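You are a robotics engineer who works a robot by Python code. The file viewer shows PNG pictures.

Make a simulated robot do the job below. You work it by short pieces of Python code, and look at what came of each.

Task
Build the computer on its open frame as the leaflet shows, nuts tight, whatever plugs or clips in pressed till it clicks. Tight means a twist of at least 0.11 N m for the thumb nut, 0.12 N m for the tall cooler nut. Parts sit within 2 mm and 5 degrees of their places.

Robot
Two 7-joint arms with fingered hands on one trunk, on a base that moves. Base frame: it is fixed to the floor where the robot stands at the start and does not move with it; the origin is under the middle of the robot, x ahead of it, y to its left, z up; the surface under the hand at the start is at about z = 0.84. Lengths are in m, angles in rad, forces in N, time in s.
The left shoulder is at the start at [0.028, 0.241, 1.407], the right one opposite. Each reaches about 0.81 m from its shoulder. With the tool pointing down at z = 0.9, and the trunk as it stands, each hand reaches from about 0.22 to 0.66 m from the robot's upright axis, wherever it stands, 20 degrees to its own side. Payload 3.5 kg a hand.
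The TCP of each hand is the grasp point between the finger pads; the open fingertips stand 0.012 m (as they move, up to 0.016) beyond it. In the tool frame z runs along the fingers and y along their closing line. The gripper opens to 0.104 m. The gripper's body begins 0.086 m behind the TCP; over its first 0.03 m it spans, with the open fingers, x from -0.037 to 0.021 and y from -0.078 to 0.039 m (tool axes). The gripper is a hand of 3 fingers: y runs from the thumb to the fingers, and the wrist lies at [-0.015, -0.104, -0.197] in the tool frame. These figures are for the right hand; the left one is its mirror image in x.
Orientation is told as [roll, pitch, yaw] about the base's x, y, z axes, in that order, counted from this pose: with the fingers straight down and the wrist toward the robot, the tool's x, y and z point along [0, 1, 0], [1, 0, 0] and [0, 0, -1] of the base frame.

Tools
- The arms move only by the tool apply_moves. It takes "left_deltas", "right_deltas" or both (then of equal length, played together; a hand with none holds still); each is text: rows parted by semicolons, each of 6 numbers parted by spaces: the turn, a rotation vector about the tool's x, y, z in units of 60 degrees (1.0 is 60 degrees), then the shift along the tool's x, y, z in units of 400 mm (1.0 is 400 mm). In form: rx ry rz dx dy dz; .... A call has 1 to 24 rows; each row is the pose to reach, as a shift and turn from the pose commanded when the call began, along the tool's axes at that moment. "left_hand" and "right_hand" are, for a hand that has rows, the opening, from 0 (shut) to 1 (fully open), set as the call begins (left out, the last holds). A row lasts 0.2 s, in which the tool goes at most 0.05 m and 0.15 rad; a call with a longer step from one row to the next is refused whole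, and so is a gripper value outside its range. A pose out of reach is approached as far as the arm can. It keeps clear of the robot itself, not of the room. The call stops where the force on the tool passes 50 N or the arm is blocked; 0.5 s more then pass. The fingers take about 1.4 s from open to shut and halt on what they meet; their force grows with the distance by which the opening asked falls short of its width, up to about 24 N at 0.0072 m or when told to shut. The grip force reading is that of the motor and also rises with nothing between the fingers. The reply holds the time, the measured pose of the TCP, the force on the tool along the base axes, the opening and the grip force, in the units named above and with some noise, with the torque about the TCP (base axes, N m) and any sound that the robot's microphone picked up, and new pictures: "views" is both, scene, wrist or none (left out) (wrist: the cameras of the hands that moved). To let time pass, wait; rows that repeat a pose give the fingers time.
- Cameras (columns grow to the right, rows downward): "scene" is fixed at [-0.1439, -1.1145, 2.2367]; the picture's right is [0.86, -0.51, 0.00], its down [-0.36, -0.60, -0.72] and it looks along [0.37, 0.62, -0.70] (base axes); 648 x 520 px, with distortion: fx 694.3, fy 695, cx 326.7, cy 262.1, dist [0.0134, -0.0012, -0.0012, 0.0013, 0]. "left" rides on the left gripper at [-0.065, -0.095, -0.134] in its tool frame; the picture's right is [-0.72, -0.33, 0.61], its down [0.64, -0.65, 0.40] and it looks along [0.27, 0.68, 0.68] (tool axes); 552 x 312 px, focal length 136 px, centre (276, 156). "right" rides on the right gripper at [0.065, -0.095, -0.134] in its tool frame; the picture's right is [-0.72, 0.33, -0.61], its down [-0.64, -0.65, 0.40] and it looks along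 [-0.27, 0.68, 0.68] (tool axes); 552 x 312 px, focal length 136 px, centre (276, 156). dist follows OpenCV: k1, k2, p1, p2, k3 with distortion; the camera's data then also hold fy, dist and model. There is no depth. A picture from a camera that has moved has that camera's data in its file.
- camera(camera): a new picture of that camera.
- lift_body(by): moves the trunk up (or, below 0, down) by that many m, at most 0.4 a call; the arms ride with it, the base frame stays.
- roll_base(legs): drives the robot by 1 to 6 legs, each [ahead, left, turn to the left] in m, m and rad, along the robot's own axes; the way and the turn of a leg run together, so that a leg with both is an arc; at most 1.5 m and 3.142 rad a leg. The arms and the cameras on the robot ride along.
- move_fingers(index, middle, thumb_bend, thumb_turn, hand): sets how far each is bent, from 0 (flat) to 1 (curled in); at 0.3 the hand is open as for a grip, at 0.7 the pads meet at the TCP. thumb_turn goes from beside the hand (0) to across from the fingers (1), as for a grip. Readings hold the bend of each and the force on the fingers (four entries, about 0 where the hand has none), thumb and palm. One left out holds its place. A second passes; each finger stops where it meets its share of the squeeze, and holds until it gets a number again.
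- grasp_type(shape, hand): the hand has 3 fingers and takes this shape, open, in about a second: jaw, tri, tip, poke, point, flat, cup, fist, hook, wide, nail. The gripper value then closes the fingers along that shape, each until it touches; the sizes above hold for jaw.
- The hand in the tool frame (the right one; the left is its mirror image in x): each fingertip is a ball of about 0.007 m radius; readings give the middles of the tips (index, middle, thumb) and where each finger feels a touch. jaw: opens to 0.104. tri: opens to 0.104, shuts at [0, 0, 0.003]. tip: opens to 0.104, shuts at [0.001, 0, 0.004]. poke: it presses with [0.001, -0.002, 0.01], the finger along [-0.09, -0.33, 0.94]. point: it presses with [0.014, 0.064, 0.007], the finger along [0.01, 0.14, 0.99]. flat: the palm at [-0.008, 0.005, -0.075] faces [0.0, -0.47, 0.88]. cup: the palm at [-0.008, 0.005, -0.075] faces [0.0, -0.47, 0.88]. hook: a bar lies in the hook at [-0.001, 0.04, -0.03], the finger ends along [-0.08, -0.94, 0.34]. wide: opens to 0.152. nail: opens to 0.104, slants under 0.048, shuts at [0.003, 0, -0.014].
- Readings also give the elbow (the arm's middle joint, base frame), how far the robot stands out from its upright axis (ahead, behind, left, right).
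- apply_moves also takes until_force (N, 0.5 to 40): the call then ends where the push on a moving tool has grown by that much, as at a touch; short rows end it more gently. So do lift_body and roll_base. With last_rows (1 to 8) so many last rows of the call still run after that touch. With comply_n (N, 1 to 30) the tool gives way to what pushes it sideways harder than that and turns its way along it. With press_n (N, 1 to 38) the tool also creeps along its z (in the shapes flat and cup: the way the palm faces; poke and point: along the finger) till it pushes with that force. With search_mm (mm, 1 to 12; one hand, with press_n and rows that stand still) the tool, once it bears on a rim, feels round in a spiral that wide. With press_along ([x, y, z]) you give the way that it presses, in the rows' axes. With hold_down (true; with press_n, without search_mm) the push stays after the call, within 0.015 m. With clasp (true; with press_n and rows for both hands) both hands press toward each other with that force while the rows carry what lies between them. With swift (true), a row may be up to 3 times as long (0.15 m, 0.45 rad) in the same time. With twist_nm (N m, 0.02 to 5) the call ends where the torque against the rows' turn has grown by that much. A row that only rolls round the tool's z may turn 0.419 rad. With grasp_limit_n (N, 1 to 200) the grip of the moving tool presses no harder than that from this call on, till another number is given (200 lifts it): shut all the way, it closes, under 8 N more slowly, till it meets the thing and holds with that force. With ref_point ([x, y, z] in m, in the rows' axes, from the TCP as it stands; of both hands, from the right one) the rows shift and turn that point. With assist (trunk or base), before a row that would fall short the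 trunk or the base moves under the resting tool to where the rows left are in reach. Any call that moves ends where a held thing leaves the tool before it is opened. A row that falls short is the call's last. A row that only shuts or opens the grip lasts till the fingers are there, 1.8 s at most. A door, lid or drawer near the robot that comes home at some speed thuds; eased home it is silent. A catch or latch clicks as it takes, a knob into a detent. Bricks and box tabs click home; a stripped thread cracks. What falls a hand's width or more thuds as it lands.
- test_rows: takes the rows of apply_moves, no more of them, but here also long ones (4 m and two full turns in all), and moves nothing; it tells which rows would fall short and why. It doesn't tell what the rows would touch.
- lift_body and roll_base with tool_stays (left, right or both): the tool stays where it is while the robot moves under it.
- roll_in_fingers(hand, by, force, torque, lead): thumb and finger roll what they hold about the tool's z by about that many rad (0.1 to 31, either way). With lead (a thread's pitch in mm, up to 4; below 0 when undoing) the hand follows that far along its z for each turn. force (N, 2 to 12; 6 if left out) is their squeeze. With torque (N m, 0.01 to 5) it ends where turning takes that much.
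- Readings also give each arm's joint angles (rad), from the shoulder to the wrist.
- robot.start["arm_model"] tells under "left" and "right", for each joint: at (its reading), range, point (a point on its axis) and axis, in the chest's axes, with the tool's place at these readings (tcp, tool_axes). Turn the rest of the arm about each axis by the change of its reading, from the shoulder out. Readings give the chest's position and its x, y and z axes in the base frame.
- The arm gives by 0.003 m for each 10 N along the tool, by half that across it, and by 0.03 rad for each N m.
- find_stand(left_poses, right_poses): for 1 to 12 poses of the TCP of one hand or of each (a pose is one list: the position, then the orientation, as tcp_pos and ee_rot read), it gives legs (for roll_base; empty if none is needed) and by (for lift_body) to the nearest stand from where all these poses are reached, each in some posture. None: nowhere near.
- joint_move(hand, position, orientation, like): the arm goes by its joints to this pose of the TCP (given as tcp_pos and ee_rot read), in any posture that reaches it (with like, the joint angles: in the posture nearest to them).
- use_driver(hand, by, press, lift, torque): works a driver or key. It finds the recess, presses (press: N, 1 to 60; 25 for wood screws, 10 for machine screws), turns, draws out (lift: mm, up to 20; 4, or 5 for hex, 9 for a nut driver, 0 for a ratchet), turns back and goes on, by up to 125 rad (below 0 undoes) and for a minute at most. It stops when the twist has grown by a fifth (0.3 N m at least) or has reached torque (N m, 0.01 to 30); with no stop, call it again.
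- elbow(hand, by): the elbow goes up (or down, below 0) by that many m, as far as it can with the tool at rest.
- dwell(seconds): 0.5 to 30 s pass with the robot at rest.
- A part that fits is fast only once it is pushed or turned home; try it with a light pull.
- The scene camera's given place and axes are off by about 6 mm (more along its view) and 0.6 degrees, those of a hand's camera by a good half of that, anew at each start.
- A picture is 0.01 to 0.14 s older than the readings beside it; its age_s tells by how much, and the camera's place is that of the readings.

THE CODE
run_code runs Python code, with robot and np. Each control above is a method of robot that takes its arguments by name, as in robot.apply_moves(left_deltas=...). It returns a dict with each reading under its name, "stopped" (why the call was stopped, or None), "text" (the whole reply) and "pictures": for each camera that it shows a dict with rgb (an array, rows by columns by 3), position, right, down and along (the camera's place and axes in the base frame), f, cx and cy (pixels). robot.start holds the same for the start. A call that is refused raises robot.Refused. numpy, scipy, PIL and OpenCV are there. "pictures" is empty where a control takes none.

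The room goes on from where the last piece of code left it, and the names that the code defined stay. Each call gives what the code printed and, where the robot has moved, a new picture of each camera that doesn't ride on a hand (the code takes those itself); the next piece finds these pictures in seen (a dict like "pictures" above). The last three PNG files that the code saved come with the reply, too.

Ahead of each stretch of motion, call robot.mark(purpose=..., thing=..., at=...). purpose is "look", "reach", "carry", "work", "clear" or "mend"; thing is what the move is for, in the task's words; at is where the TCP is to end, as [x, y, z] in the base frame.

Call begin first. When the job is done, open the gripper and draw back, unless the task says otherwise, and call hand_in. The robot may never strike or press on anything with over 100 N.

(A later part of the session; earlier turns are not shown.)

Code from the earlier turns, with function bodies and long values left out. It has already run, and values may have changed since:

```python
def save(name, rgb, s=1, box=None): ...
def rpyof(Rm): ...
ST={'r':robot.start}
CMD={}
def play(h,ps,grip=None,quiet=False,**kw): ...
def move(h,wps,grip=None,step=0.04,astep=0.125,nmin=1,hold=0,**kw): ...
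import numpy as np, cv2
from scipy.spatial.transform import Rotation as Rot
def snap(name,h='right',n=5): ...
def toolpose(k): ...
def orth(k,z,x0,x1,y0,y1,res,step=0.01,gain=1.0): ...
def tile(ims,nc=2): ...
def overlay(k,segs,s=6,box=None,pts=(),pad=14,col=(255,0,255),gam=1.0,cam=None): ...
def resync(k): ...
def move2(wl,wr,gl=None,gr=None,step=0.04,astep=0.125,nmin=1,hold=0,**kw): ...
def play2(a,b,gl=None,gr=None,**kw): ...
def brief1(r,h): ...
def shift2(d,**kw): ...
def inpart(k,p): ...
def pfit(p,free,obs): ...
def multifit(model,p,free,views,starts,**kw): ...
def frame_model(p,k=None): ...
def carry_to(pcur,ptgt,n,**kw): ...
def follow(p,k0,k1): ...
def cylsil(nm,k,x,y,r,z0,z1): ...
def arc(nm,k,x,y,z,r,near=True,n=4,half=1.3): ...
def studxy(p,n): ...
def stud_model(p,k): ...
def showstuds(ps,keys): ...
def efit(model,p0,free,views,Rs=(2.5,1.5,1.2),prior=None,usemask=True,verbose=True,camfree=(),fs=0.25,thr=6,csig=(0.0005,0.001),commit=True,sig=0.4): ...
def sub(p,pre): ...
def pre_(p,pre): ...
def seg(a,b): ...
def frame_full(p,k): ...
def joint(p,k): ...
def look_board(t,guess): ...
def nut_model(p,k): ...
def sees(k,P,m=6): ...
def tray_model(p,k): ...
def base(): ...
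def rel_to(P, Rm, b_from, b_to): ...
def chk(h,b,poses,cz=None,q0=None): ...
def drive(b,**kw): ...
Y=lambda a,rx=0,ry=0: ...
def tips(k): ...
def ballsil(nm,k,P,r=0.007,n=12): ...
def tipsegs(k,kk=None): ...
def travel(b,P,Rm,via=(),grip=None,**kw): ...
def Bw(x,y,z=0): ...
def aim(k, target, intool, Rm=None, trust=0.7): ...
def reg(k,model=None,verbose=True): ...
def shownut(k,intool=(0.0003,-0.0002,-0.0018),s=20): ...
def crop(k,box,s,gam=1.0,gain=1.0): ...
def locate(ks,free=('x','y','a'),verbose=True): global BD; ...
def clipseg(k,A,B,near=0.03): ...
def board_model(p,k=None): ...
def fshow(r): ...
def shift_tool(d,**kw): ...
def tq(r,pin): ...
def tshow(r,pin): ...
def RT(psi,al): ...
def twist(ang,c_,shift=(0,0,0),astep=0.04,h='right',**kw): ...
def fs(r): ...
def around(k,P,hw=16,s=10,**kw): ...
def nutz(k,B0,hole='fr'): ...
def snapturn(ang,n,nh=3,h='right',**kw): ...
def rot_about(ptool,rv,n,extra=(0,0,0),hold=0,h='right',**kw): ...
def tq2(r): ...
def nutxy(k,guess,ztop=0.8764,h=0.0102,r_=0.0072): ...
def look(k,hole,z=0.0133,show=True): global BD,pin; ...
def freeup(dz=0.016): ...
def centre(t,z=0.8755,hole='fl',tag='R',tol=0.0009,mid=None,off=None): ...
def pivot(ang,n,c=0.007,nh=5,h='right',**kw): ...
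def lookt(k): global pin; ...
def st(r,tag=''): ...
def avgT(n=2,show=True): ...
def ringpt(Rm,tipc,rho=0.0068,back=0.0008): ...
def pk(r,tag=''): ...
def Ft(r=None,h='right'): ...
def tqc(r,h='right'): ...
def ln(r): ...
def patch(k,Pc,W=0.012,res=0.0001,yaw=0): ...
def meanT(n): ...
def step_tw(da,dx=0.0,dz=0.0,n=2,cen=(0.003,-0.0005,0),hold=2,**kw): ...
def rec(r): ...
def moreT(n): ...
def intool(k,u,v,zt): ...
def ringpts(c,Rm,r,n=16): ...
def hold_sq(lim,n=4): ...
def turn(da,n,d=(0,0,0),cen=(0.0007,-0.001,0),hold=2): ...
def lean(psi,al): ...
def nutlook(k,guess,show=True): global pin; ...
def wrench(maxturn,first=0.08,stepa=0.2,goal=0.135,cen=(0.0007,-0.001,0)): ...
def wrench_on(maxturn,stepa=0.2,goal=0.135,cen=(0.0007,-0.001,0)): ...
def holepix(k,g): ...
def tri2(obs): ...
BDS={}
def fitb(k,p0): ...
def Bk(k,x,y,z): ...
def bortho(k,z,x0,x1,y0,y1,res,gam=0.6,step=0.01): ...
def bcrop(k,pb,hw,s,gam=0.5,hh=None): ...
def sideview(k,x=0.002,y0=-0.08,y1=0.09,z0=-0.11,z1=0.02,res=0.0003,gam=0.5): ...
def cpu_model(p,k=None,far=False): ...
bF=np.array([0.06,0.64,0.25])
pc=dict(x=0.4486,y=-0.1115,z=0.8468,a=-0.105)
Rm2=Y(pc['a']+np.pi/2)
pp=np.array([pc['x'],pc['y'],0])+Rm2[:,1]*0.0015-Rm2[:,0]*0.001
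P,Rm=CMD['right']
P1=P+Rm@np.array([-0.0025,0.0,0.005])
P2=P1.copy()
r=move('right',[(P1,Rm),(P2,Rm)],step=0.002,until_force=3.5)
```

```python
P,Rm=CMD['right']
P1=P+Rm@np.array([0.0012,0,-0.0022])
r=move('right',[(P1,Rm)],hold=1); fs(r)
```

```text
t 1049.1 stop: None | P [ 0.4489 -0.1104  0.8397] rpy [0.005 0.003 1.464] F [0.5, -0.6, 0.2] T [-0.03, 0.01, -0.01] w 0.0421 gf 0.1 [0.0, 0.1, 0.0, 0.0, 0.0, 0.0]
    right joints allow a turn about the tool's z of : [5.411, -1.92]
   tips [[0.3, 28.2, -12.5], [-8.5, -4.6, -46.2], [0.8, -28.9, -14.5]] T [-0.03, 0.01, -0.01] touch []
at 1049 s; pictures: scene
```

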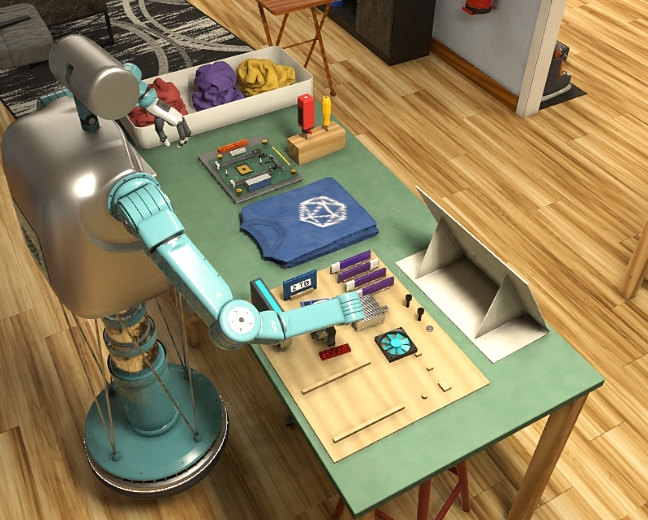

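```python
P,Rm=CMD['right']
r=move('right',[(P+np.array([0,0,0.0014]),Rm)],hold=1); fs(r)
z=r['right_tcp_pos'][2]
if 0.8403<z<0.8418:
    r=play('right',[CMD['right']]*8,grip=0.0,grasp_limit_n=7); fs(r)
    snap('R204'); save('a.png',overlay('R204',cpu_model(pc),s=10,pad=24))
```

```text
t 1049.6 stop: None | P [ 0.4507 -0.1103  0.8413] rpy [0.005 0.003 1.464] F [-0.5, 0.4, 0.5] T [-0.02, 0.02, 0.03] w 0.0424 gf 0.0 [0.1, 0.1, 0.0, 0.0, 0.0, 0.1]
    right joints allow a turn about the tool's z of : [5.411, -1.92]
   tips [[1.3, 28.5, -14.0], [-8.5, -4.6, -46.2], [0.8, -28.9, -14.5]] T [-0.02, 0.02, 0.03] touch []
t 1052.8 stop: None | P [ 0.4496 -0.1097  0.8422] rpy [0.005 0.003 1.464] F [0.2, -1.0, 2.6] T [0.0, 0.01, -0.01] w 0.0233 gf 6.9 [10.1, 0.1, 0.0, 0.1, 10.6, 0.1]
    left_mean force : [0.06, 0.12, 0.05]
    right_mean force : [0.08, -0.48, 1.05]
    right_touch : [[-0.0017, 0.0106, -0.0072], None, [-0.0029, -0.0212, -0.0058]]
    right joints allow a turn about the tool's z of : [5.411, -1.92]
   tips [[3.4, 16.0, -12.1], [-9.2, -3.8, -57.6], [2.7, -26.0, -13.7]] T [0.0, 0.01, -0.01] touch [[-1.7, 10.6, -7.2], None, [-2.9, -21.2, -5.8]]
at 1053 s; pictures: scene, a.png
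```

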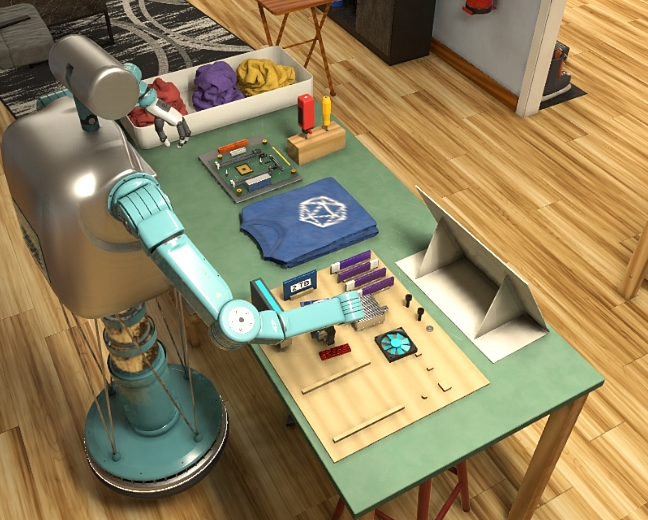

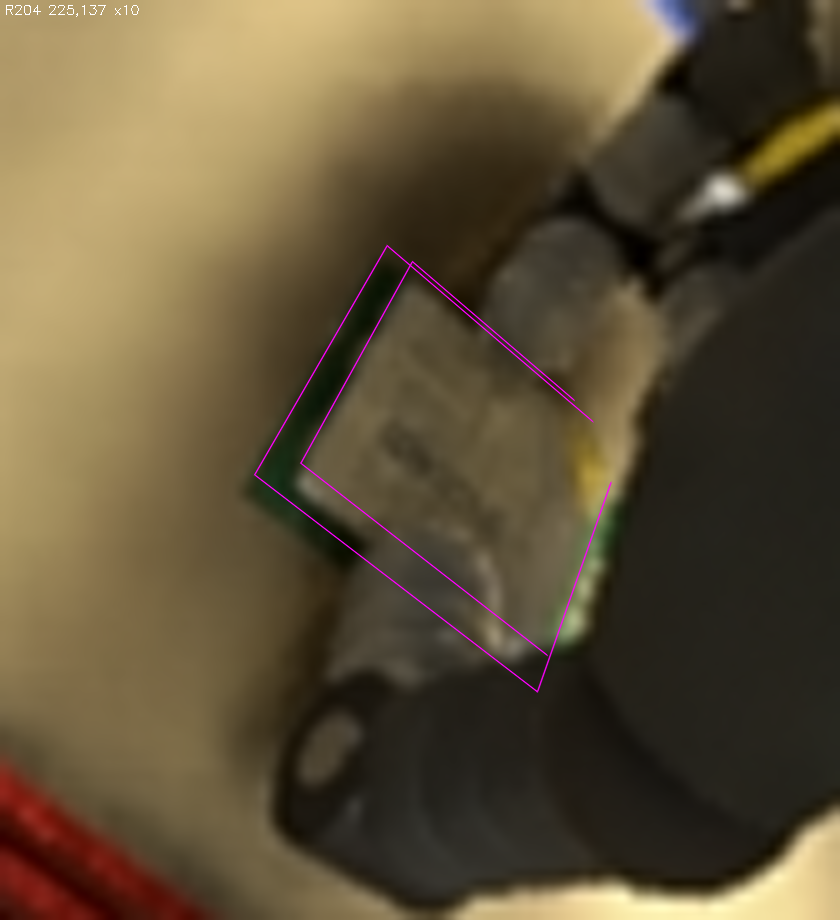

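```python
robot.mark(purpose='carry',thing='processor',at=[0.574,0.603,0.863])
P,Rm=CMD['right']; P1=P.copy(); P1[2]=0.858
r=move('right',[(P1,Rm)],step=0.006); fs(r)
snap('R205')
r=move('right',[(P1+np.array([0,0,0.008]),Y(1.3))],step=0.004,astep=0.05); fs(r)
snap('R206')
save('a.png',tile([crop(k,(240,150,300,220),8) for k in ['R204','R205','R206']],3))
```

```text
t 1053.9 stop: None | P [ 0.4481 -0.1088  0.8581] rpy [0.005 0.003 1.464] F [0.4, -0.2, -0.4] T [0.02, 0.03, 0.02] w 0.0233 gf 6.9 [9.1, 0.1, 0.0, 0.0, 9.2, 0.0]
    right_touch : [[-0.0009, 0.0108, -0.0061], None, [-0.0023, -0.021, -0.006]]
    right joints allow a turn about the tool's z of : [5.585, -1.92]
   tips [[3.4, 16.0, -12.1], [-9.2, -3.8, -57.6], [2.7, -26.0, -13.7]] T [0.02, 0.03, 0.02] touch [[-0.9, 10.8, -6.1], None, [-2.3, -21.0, -6.0]]
t 1055.0 stop: None | P [ 0.4501 -0.1097  0.8665] rpy [-0.001 -0.001  1.303] F [1.2, 0.1, -0.5] T [0.03, 0.02, -0.01] w 0.0233 gf 6.9 [9.2, 0.0, 0.0, 0.0, 9.2, 0.0]
    right_touch : [[0.0, 0.0115, -0.007], None, [-0.0017, -0.0206, -0.0057]]
    right joints allow a turn about the tool's z of : [5.411, -2.094]
   tips [[3.4, 16.0, -12.1], [-9.2, -3.8, -57.6], [2.7, -26.0, -13.7]] T [0.03, 0.02, -0.01] touch [[0.0, 11.5, -7.0], None, [-1.7, -20.6, -5.7]]
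at 1055 s; pictures: scene, a.png
```

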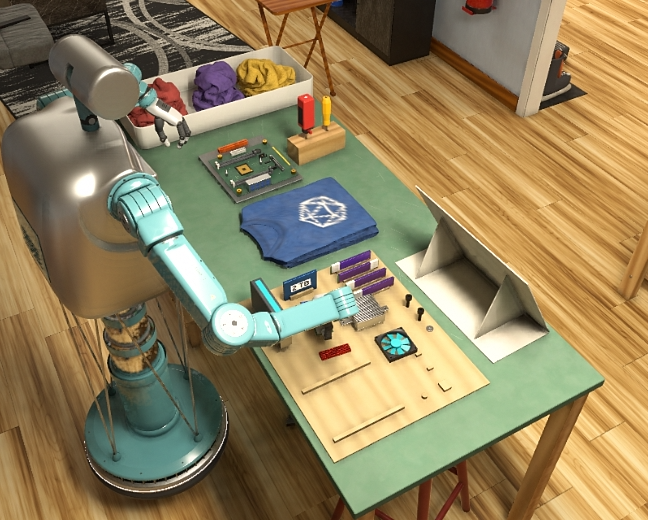

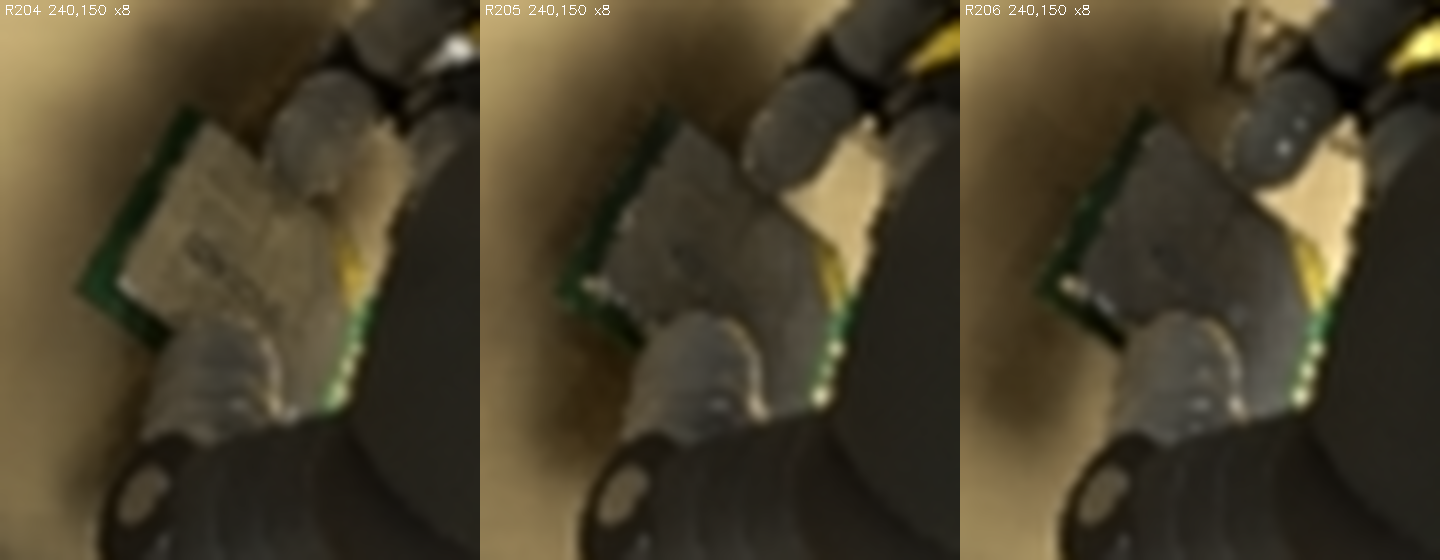

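```python
Pm,Rmm=rel_to(np.array([0.569,0.595,0.935]),Y(0.02),base(),bF); print(Pm,rpyof(Rmm))
wps=[(np.array([0.455,-0.10,0.91]),Y(1.05)),(np.array([0.475,-0.06,0.942]),Y(0.65)),(np.array([0.505,0.06,0.942]),Y(0.15)),(Pm,Rmm)]
r=move('right',wps,step=0.022,astep=0.075); fs(r)
snap('R207')
save('a.png',tile([crop(k,(240,150,300,220),8) for k in ['R206','R207']],2))
```

```text
[0.5347 0.1595 0.935 ] [ 0.     0.    -0.134]
t 1059.6 stop: None | P [0.5338 0.1601 0.9357] rpy [-0.001 -0.005 -0.13 ] F [-0.3, 0.0, 0.4] T [0.03, 0.01, -0.01] w 0.0233 gf 6.9 [8.9, 0.0, 0.0, 0.0, 8.9, 0.0]
    right_touch : [[-0.0016, 0.0103, -0.0067], None, [-0.0037, -0.0209, -0.0058]]
    right joints allow a turn about the tool's z of : [1.047, -3.84]
   tips [[3.4, 16.0, -12.1], [-9.2, -3.8, -57.6], [0.7, -25.4, -14.3]] T [0.03, 0.01, -0.01] touch [[-1.6, 10.3, -6.7], None, [-3.7, -20.9, -5.8]]
at 1060 s; pictures: scene, a.png
```

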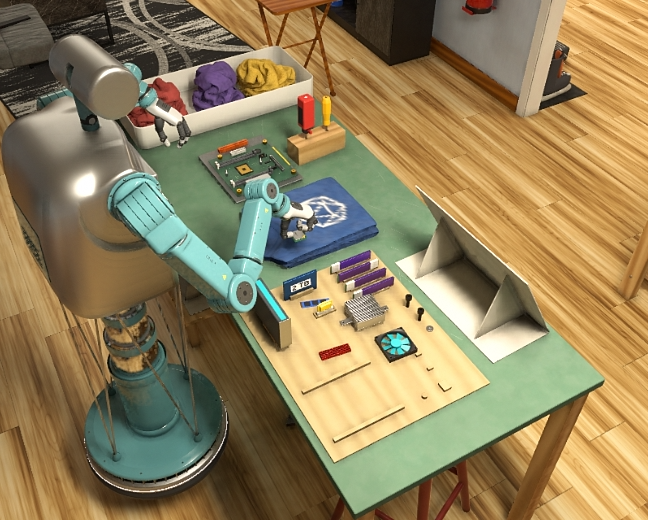

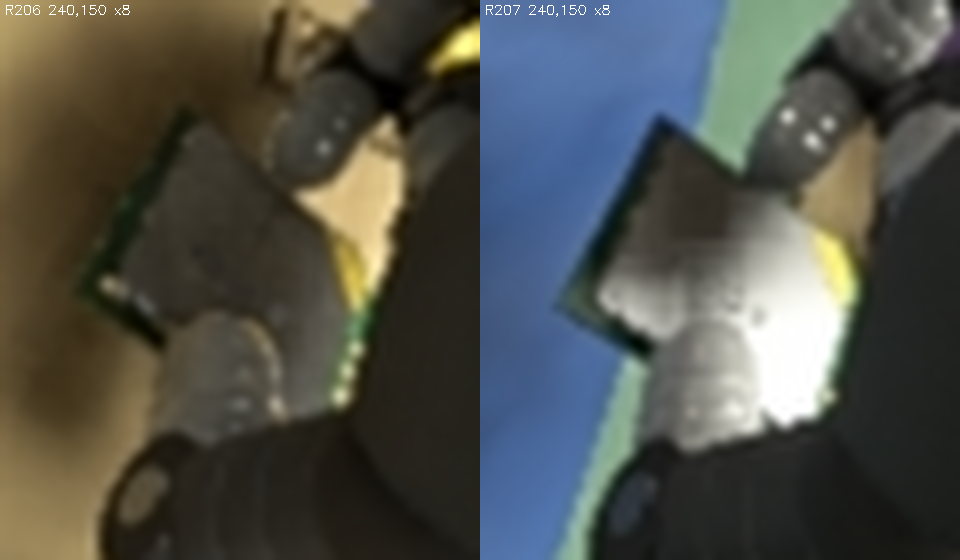

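```python
print(ST['r']['right_elbow'])
r=drive(bF); fs(r)
snap('R208')
BD=dict(fitb('R208',{})); print({k:round(float(BD[k]),4) for k in 'xyza'})
save('a.png',tile([crop(k,(240,150,300,220),8) for k in ['R207','R208']],2))
save('b.png',overlay('R208',board_model(BD,'R208'),s=6,gam=0.7))
```

```text
[0.2483, -0.0261, 1.0244]
base [0.0597, 0.6356, 0.259] stop None
    right P [0.5651 0.598  0.9345] rpy [-0.001 -0.008  0.029] F [1.2, -0.3, 0.3] T [-0.01, -0.01, 0.05] w 0.0233 gf 8.1 [8.8, 0.1, 0.0, 0.0, 8.8, 0.0]
   tips [[3.4, 16.0, -12.1], [-9.2, -3.8, -57.6], [0.7, -25.4, -14.3]] T [-0.01, -0.01, 0.05] touch [[-1.8, 11.5, -6.9], None, [-3.3, -20.8, -5.7]]
{'x': 0.5996, 'y': 0.5993, 'z': 0.8632, 'a': 0.0169}
at 1062 s; pictures: scene, a.png, b.png
```

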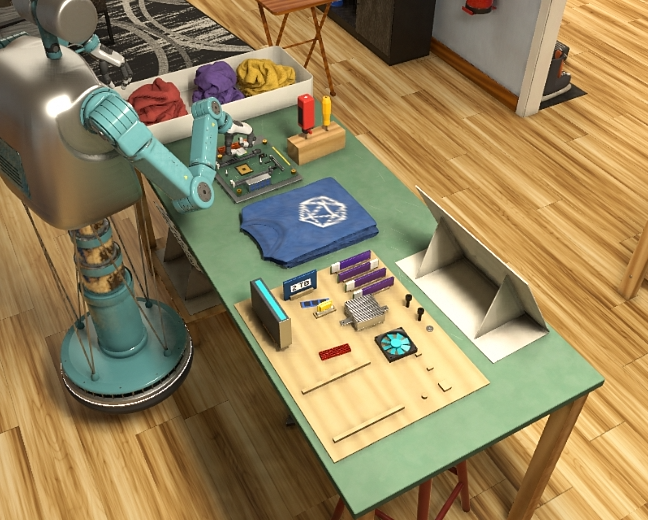

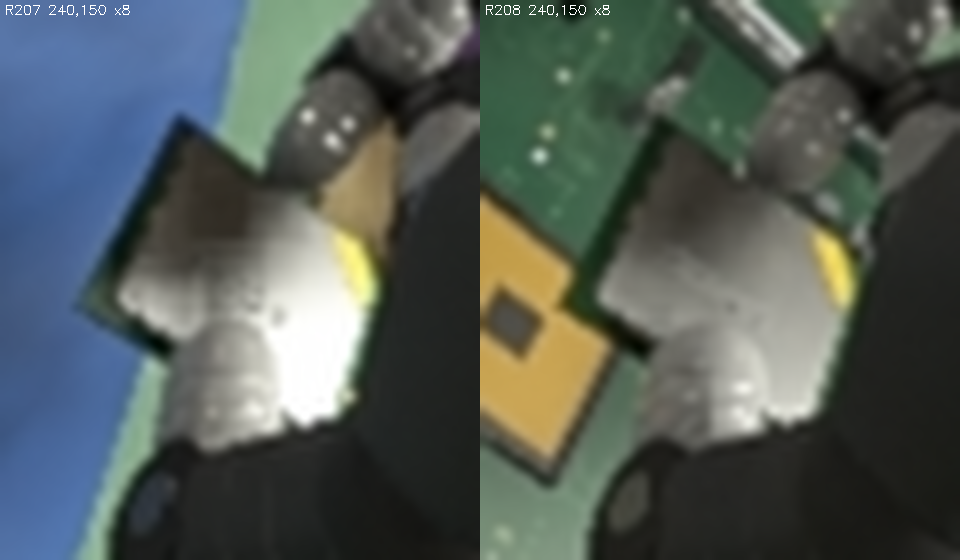

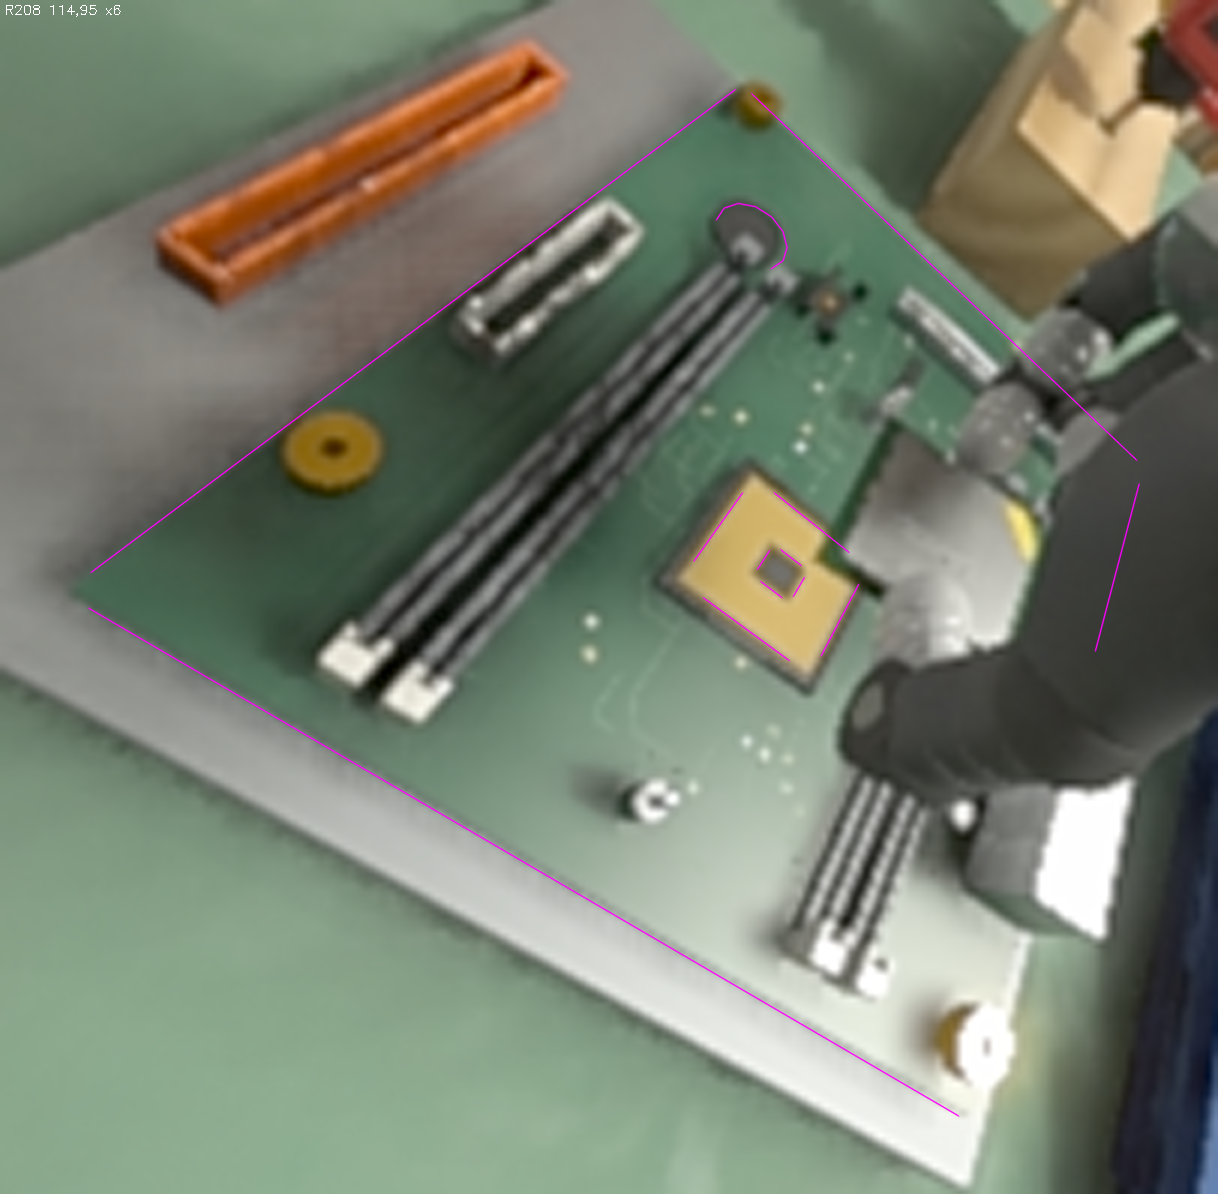

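```python
save('a.png',bortho('R208',0.004,-0.062,0.002,-0.028,0.036,0.00008,gam=0.8))
def inhand(k,p):
    # p: pose of part in tool frame (x,y,z,a, tx,ty); returns world transform
    P,Rm=toolpose(k); Rp=Rot.from_euler('xyz',[p.get('tx',0),p.get('ty',0),p['a']]).as_matrix()@np.diag([-1.,1,-1])
    return P+Rm@np.array([p['x'],p['y'],p['z']]),Rm@Rp
def cpu_hand(p,k):
    O,Rr=inhand(k,p); W=lambda x,y,z:O+Rr@np.array([x,y,z]); a,b=0.02205,0.0187
    return {'e0':(W(-a,-b+0.002,0.0),W(-a,b-0.002,0.0)),'e1':(W(-a+0.002,-b,0.0),W(-0.010,-b,0.0)),'e2':(W(a,-b+0.006,0.0012),W(a,b-0.010,0.0012)),
            'l3':(W(-0.017,0.01625,0.0044),W(-0.008,0.01625,0.0044)),'l4':(W(0.006,0.01625,0.0044),W(0.011,0.01625,0.0044))}
ph=dict(x=0.0005,y=-0.005,z=-0.0045,a=0.0)
ph2=efit(cpu_hand,ph,['x','y','a'],['R207'],Rs=(2.5,1.5,1.2),usemask=False)
save('b.png',tile([overlay(k,cpu_hand(ph2,k),s=14,pad=8,gam=0.7) for k in ['R207','R208']]))
```

```text
n 28 med px 0.172 x=-0.0004(0.1) y=-0.0055(0.3) a=-0.0405(13.9)
at 1062 s; pictures: a.png, b.png
```

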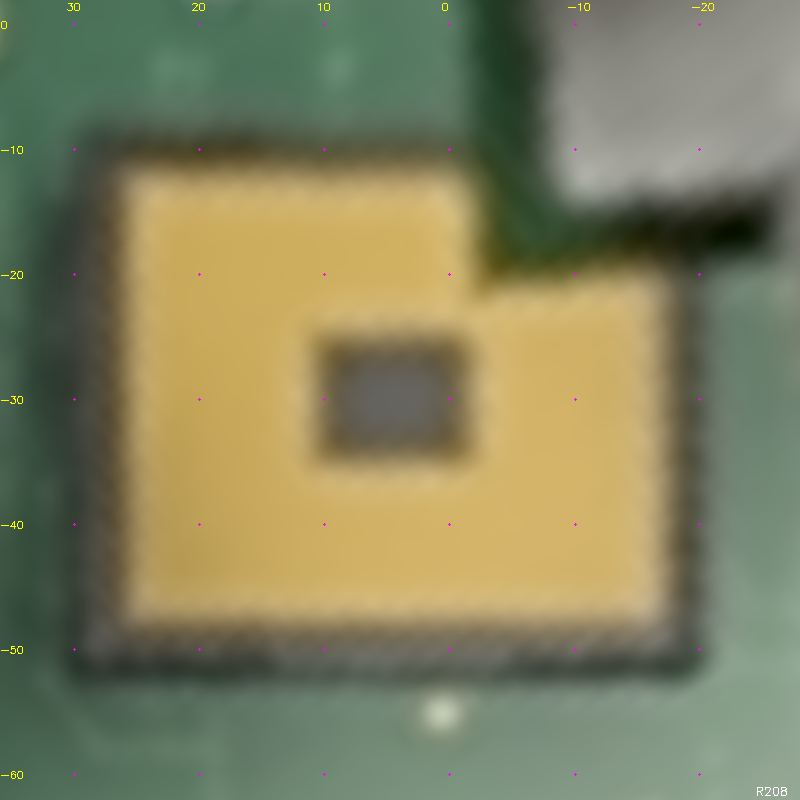

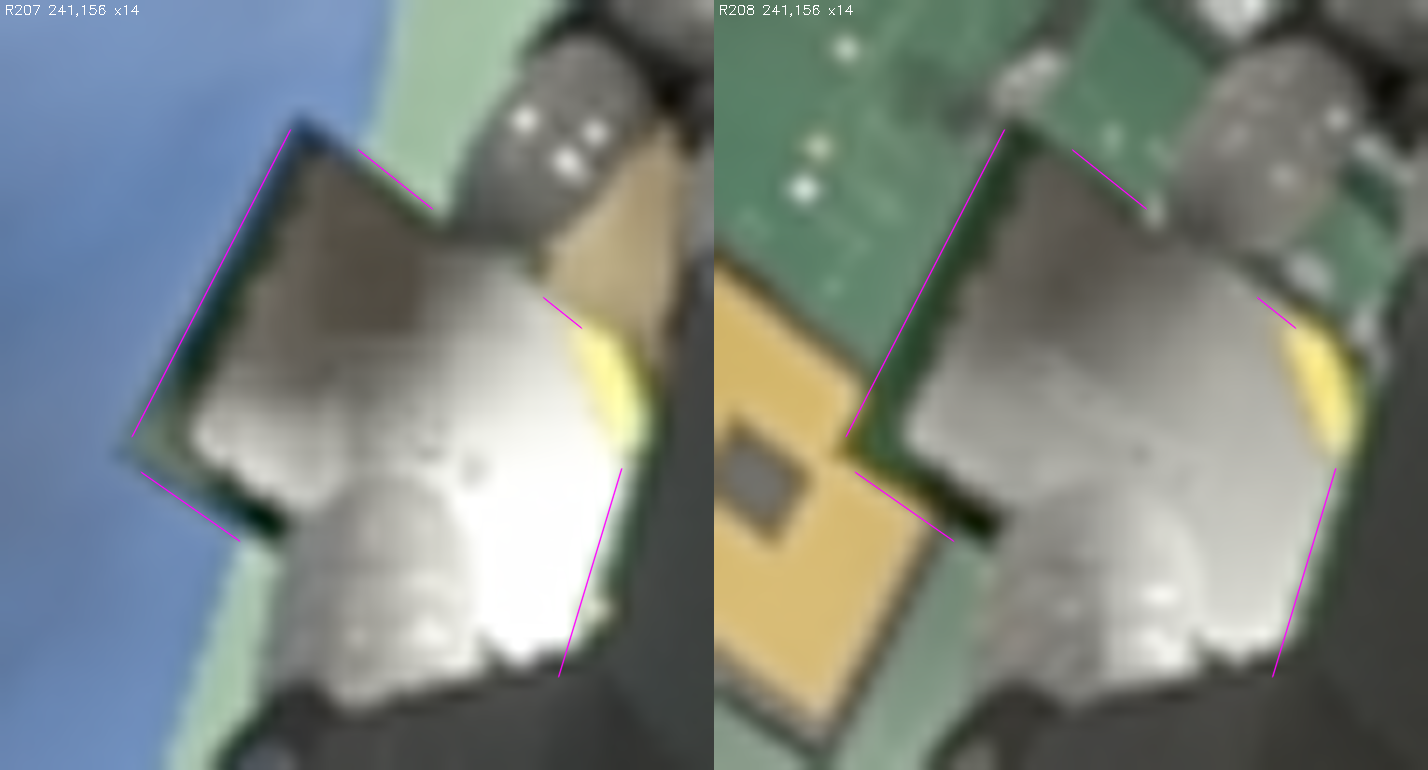

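```python
def cpu_hand(p,k):
    O,Rr=inhand(k,p); W=lambda x,y,z:O+Rr@np.array([x,y,z]); a,b=0.0225,0.01875
    return {'e0':(W(-a,-b+0.002,0.0),W(-a,b-0.002,0.0)),'e1':(W(-a+0.002,-b,0.0),W(-0.007,-b,0.0)),'e2':(W(a,-b+0.004,0.0012),W(a,b-0.008,0.0012)),
            'l3':(W(-0.019,b,0.0012),W(-0.008,b,0.0012)),'l4':(W(0.007,b,0.0012),W(0.015,b,0.0012))}
for k in ['R204','R205','R206','R207']:
    p=efit(cpu_hand,dict(ph,x=-0.001,a=-0.04 if k=='R207' else 0),['x','y','a'],[k],Rs=(1.5,1.2),usemask=False,verbose=2)
ph2=efit(cpu_hand,dict(p,tx=0,ty=0),['x','y','a','tx','ty','z'],['R207'],Rs=(1.5,1.2),usemask=False,prior={'z':(-0.0045,0.001),'tx':(0,0.05),'ty':(0,0.05)})
save('b.png',tile([overlay(k,cpu_hand(q,k),s=14,pad=8,gam=0.7) for k,q in [('R207',p),('R207',ph2)]]))
ph=p
```

```text
n 31 med px 0.111 x=-0.0001(0.1) y=-0.0046(0.2) a=0.0141(13.4)
[('R204', 'e0', 12, -0.07), ('R204', 'e1', 5, 0.02), ('R204', 'e2', 9, 0.8), ('R204', 'l3', 4, -0.06), ('R204', 'l4', 1, 0.12)]
n 32 med px 0.224 x=-0.0002(0.2) y=-0.0046(0.3) a=-0.0094(15.6)
[('R205', 'e0', 12, -0.24), ('R205', 'e1', 5, -0.68), ('R205', 'e2', 9, 0.84), ('R205', 'l3', 4, 0.15), ('R205', 'l4', 2, 0.11)]
n 31 med px 0.18 x=-0.0003(0.1) y=-0.0041(0.3) a=-0.0051(14.0)
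[('R206', 'e0', 12, -0.07), ('R206', 'e1', 5, -0.08), ('R206', 'e2', 8, 0.82), ('R206', 'l3', 4, 0.46), ('R206', 'l4', 2, 0.33)]
n 31 med px 0.101 x=-0.0008(0.1) y=-0.0055(0.3) a=-0.0374(13.3)
[('R207', 'e0', 12, -0.01), ('R207', 'e1', 5, -0.44), ('R207', 'e2', 8, 0.08), ('R207', 'l3', 4, 0.26), ('R207', 'l4', 2, -0.31)]
n 31 med px 0.094 x=-0.0010(0.3) y=-0.0051(0.7) a=-0.0361(13.8) tx=0.0122(17.4) ty=-0.0190(16.0) z=-0.0041(0.8)
at 1062 s; pictures: b.png
```

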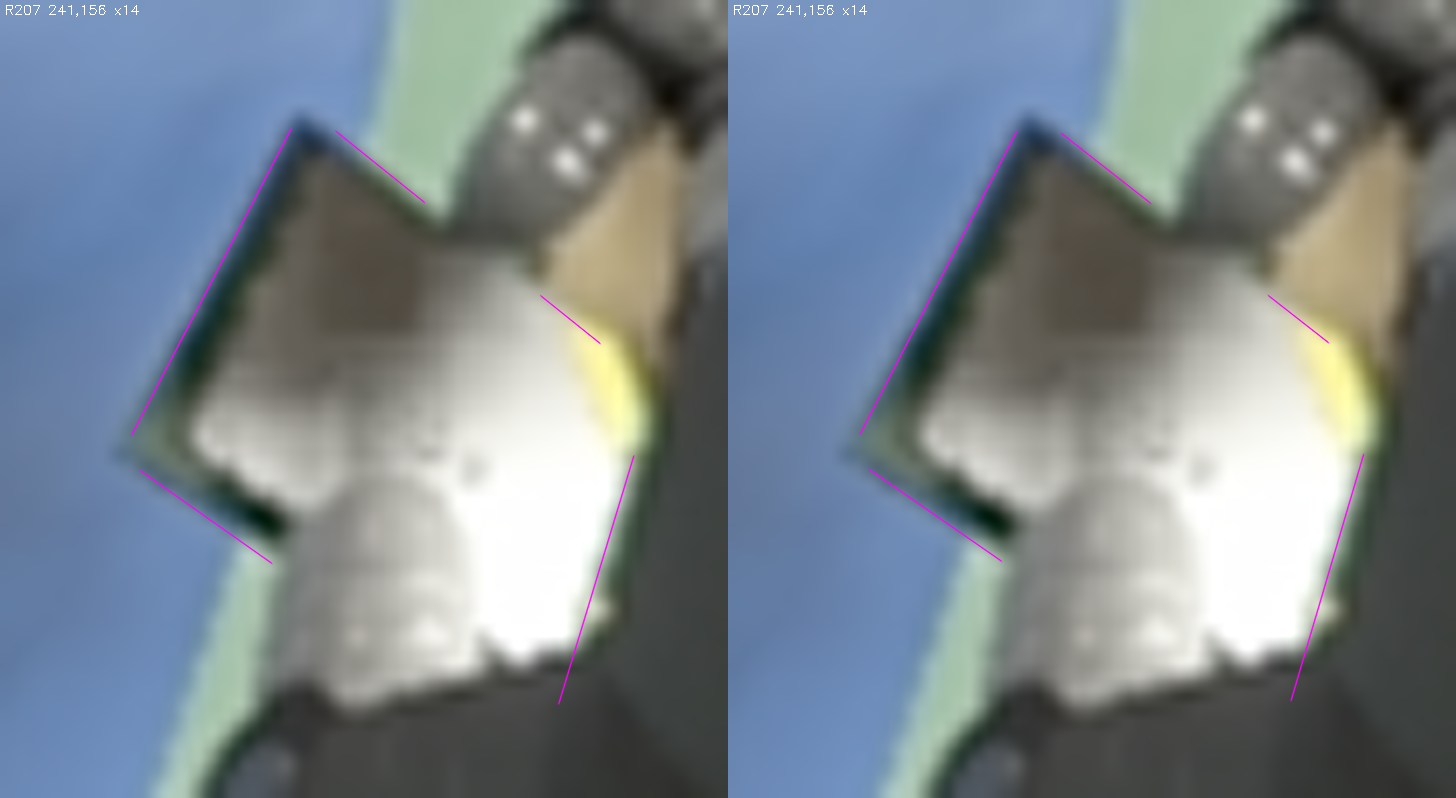

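```python
ph=dict(x=-0.001,y=-0.0052,z=-0.0043,a=-0.038)
def place_pose(ph,bx,by,bz,yawrel=0.0,b=None):
    b=b or BD; Rm=Y(b['a']+yawrel+ph['a']); W=np.array([b['x'],b['y'],b['z']])+Rot.from_euler('z',b['a']).as_matrix()@np.array([bx,by,bz])
    return W-Rm@np.array([ph['x'],ph['y'],ph['z']]),Rm
SX,SY=BD['sx'],BD['sy']
Pt,Rt=place_pose(ph,SX,SY,0.013); print(Pt,rpyof(Rt))
robot.mark(purpose='carry',thing='processor',at=(Pt-[0,0,0.009]).tolist())
r=move('right',[(Pt+[0,0,0.02],Rt),(Pt,Rt)],step=0.011); fs(r)
snap('R209'); b=fitb('R209',{}); print({k:round(float(b[k]),4) for k in 'xyza'})
def toboard(k,Pw,b=None):
    b=b or BDS[k]; return Rot.from_euler('z',-b['a']).as_matrix()@(np.array(Pw)-np.array([b['x'],b['y'],b['z']]))
O,Rr=inhand('R209',ph); print('cpu in board',toboard('R209',O),'yaw',np.arctan2(Rr[1,1],Rr[0,1])-b['a'])
save('a.png',overlay('R209',board_model(b,'R209'),s=5,gam=0.7))
save('b.png',overlay('R209',cpu_hand(ph,'R209'),s=12,pad=22,gam=0.6))
```

```text
[0.5749 0.6035 0.8719] [ 0.      0.     -0.0211]
t 1064.0 stop: None | P [0.5746 0.6033 0.8723] rpy [ 0.005  0.004 -0.017] F [0.6, 0.3, 0.1] T [0.01, 0.01, -0.02] w 0.0234 gf 7.8 [10.3, 0.0, 0.0, 0.1, 10.3, 0.0]
    right_touch : [[-0.0018, 0.011, -0.0072], None, [-0.0027, -0.0215, -0.0064]]
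    right joints allow a turn about the tool's z of : [2.269, -2.793]
   tips [[3.4, 16.0, -12.1], [-9.2, -3.8, -57.6], [0.7, -25.4, -14.3]] T [0.01, 0.01, -0.02] touch [[-1.8, 11.0, -7.2], None, [-2.7, -21.5, -6.4]]
{'x': 0.6002, 'y': 0.5995, 'z': 0.8632, 'a': 0.0256}
cpu in board [-0.0309  0.0033  0.0139] yaw -0.004100469036150887
at 1064 s; pictures: scene, a.png, b.png
```

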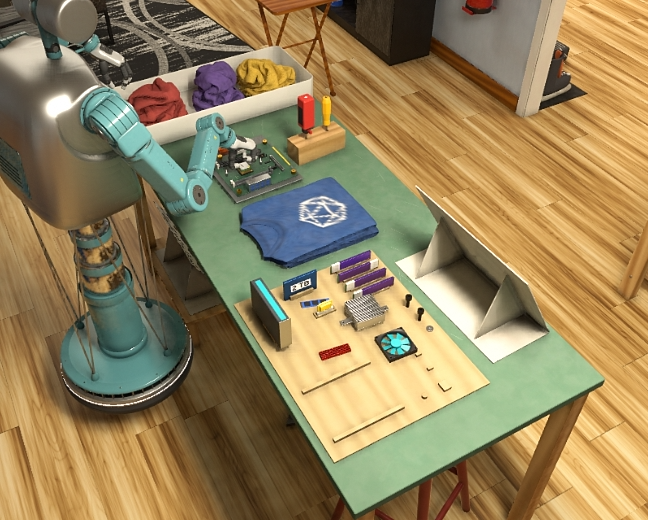

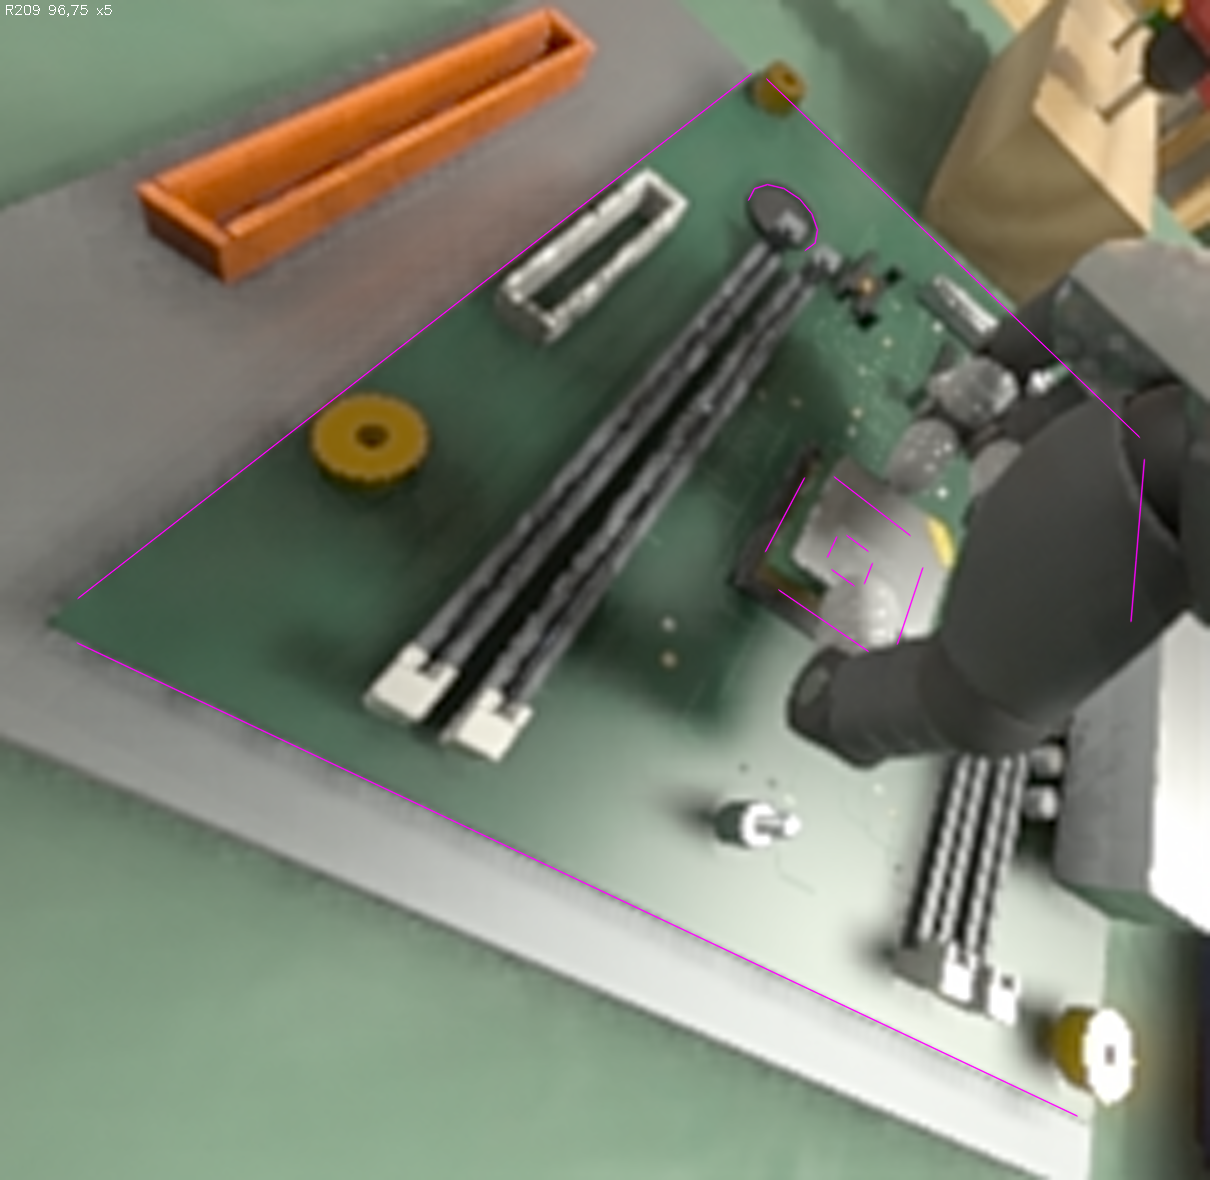

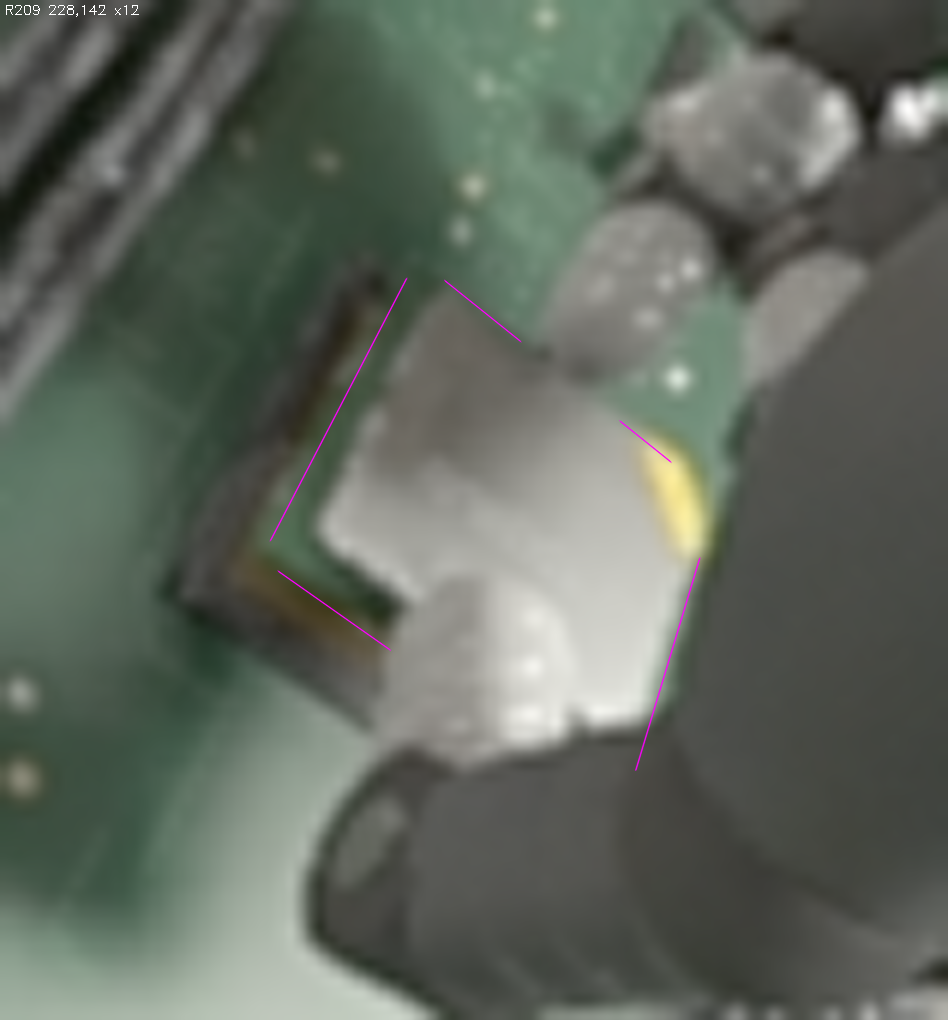

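```python
P,Rm=CMD['right']
P1=P+np.array([0.0010,0.0005,-0.004]); P2=P1+np.array([0,0,-0.012])
r=move('right',[(P1,Rm),(P2,Rm)],step=0.0015,until_force=3.5); fs(r)
snap('R210'); b=fitb('R210',BDS['R209']); print({k:round(float(b[k]),4) for k in 'xyza'})
O,Rr=inhand('R210',ph); print('cpu in board',toboard('R210',O),'yaw',np.arctan2(Rr[1,1],Rr[0,1])-b['a'])
save('b.png',tile([overlay('R210',cpu_hand(ph,'R210'),s=10,box=(235,145,305,220),gam=0.55),crop('R210',(235,145,305,220),10,0.55)]))
```

```text
t 1066.1 stop: stopped in row 8 (right hand): the force on the tool changed by as much as was asked; the commanded pose now lies on the row's line, as far along as the tool got | P [0.5764 0.6053 0.8652] rpy [ 0.004  0.    -0.02 ] F [-0.3, 0.5, 1.3] T [-0.02, -0.02, -0.01] w 0.0239 gf 6.9 [10.7, 0.0, 0.0, 0.0, 10.6, 0.0]
    right_touch : [[-0.0007, 0.0118, -0.0062], None, [-0.0026, -0.0192, -0.0067]]
    right joints allow a turn about the tool's z of : [2.094, -2.618]
    stopped in row 8 (right hand) : the force on the tool changed by as much as was asked; the commanded pose now lies on the row's line, as far along as the tool got
   tips [[2.5, 15.9, -12.7], [-9.2, -3.8, -57.6], [0.7, -25.4, -14.3]] T [-0.02, -0.02, -0.01] touch [[-0.7, 11.8, -6.2], None, [-2.6, -19.2, -6.7]]
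{'x': 0.6006, 'y': 0.6006, 'z': 0.8632, 'a': 0.0237}
cpu in board [-0.0292  0.0045  0.0057] yaw -0.004527318690394216
at 1066 s; pictures: scene, b.png
```

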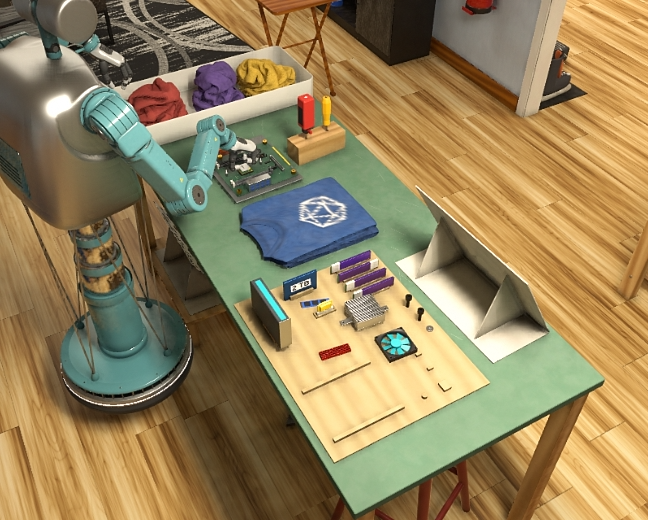

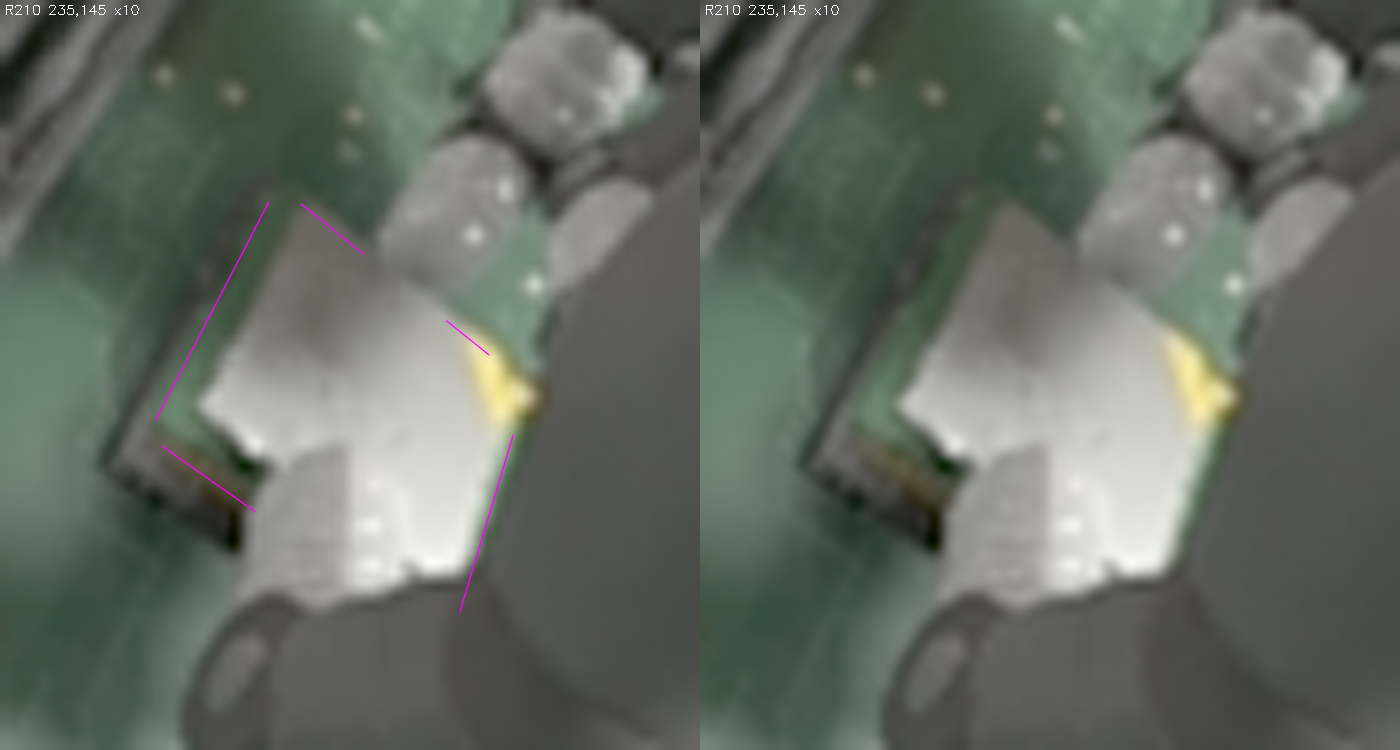

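```python
P,Rm=CMD['right']
d=np.array([-0.0016,-0.0007,0])
r=play('right',[(P+d*t,Rm) for t in (0.33,0.66,1,1,1,1)],press_n=3); fs(r)
snap('R211'); b=fitb('R211',BDS['R210']); print({k:round(float(b[k]),4) for k in 'xyza'})
O,Rr=inhand('R211',ph); print('cpu in board',toboard('R211',O),'yaw',np.arctan2(Rr[1,1],Rr[0,1])-b['a'])
save('b.png',tile([overlay('R211',cpu_hand(ph,'R211'),s=10,box=(235,145,305,220),gam=0.55),crop('R211',(235,145,305,220),10,0.55)]))
```

```text
t 1067.5 stop: None | P [0.5734 0.6027 0.8619] rpy [ 0.004  0.    -0.02 ] F [0.8, -0.2, 1.3] T [-0.03, 0.03, -0.02] w 0.0238 gf 7.1 [11.4, 0.1, 0.1, 0.1, 10.1, 0.0]
    left_mean force : [0.29, 0.18, -0.03]
    right_mean force : [0.77, 0.32, 0.78]
    right_touch : [[-0.0016, 0.0114, -0.0072], None, [-0.003, -0.0196, -0.0075]]
    right joints allow a turn about the tool's z of : [2.094, -2.793]
   tips [[2.9, 15.9, -11.7], [-9.2, -3.8, -57.6], [1.1, -25.3, -13.9]] T [-0.03, 0.03, -0.02] touch [[-1.6, 11.4, -7.2], None, [-3.0, -19.6, -7.5]]
{'x': 0.6003, 'y': 0.5994, 'z': 0.8632, 'a': 0.0236}
cpu in board [-0.0315  0.0031  0.0035] yaw -0.0043485321510320155
at 1068 s; pictures: scene, b.png
```

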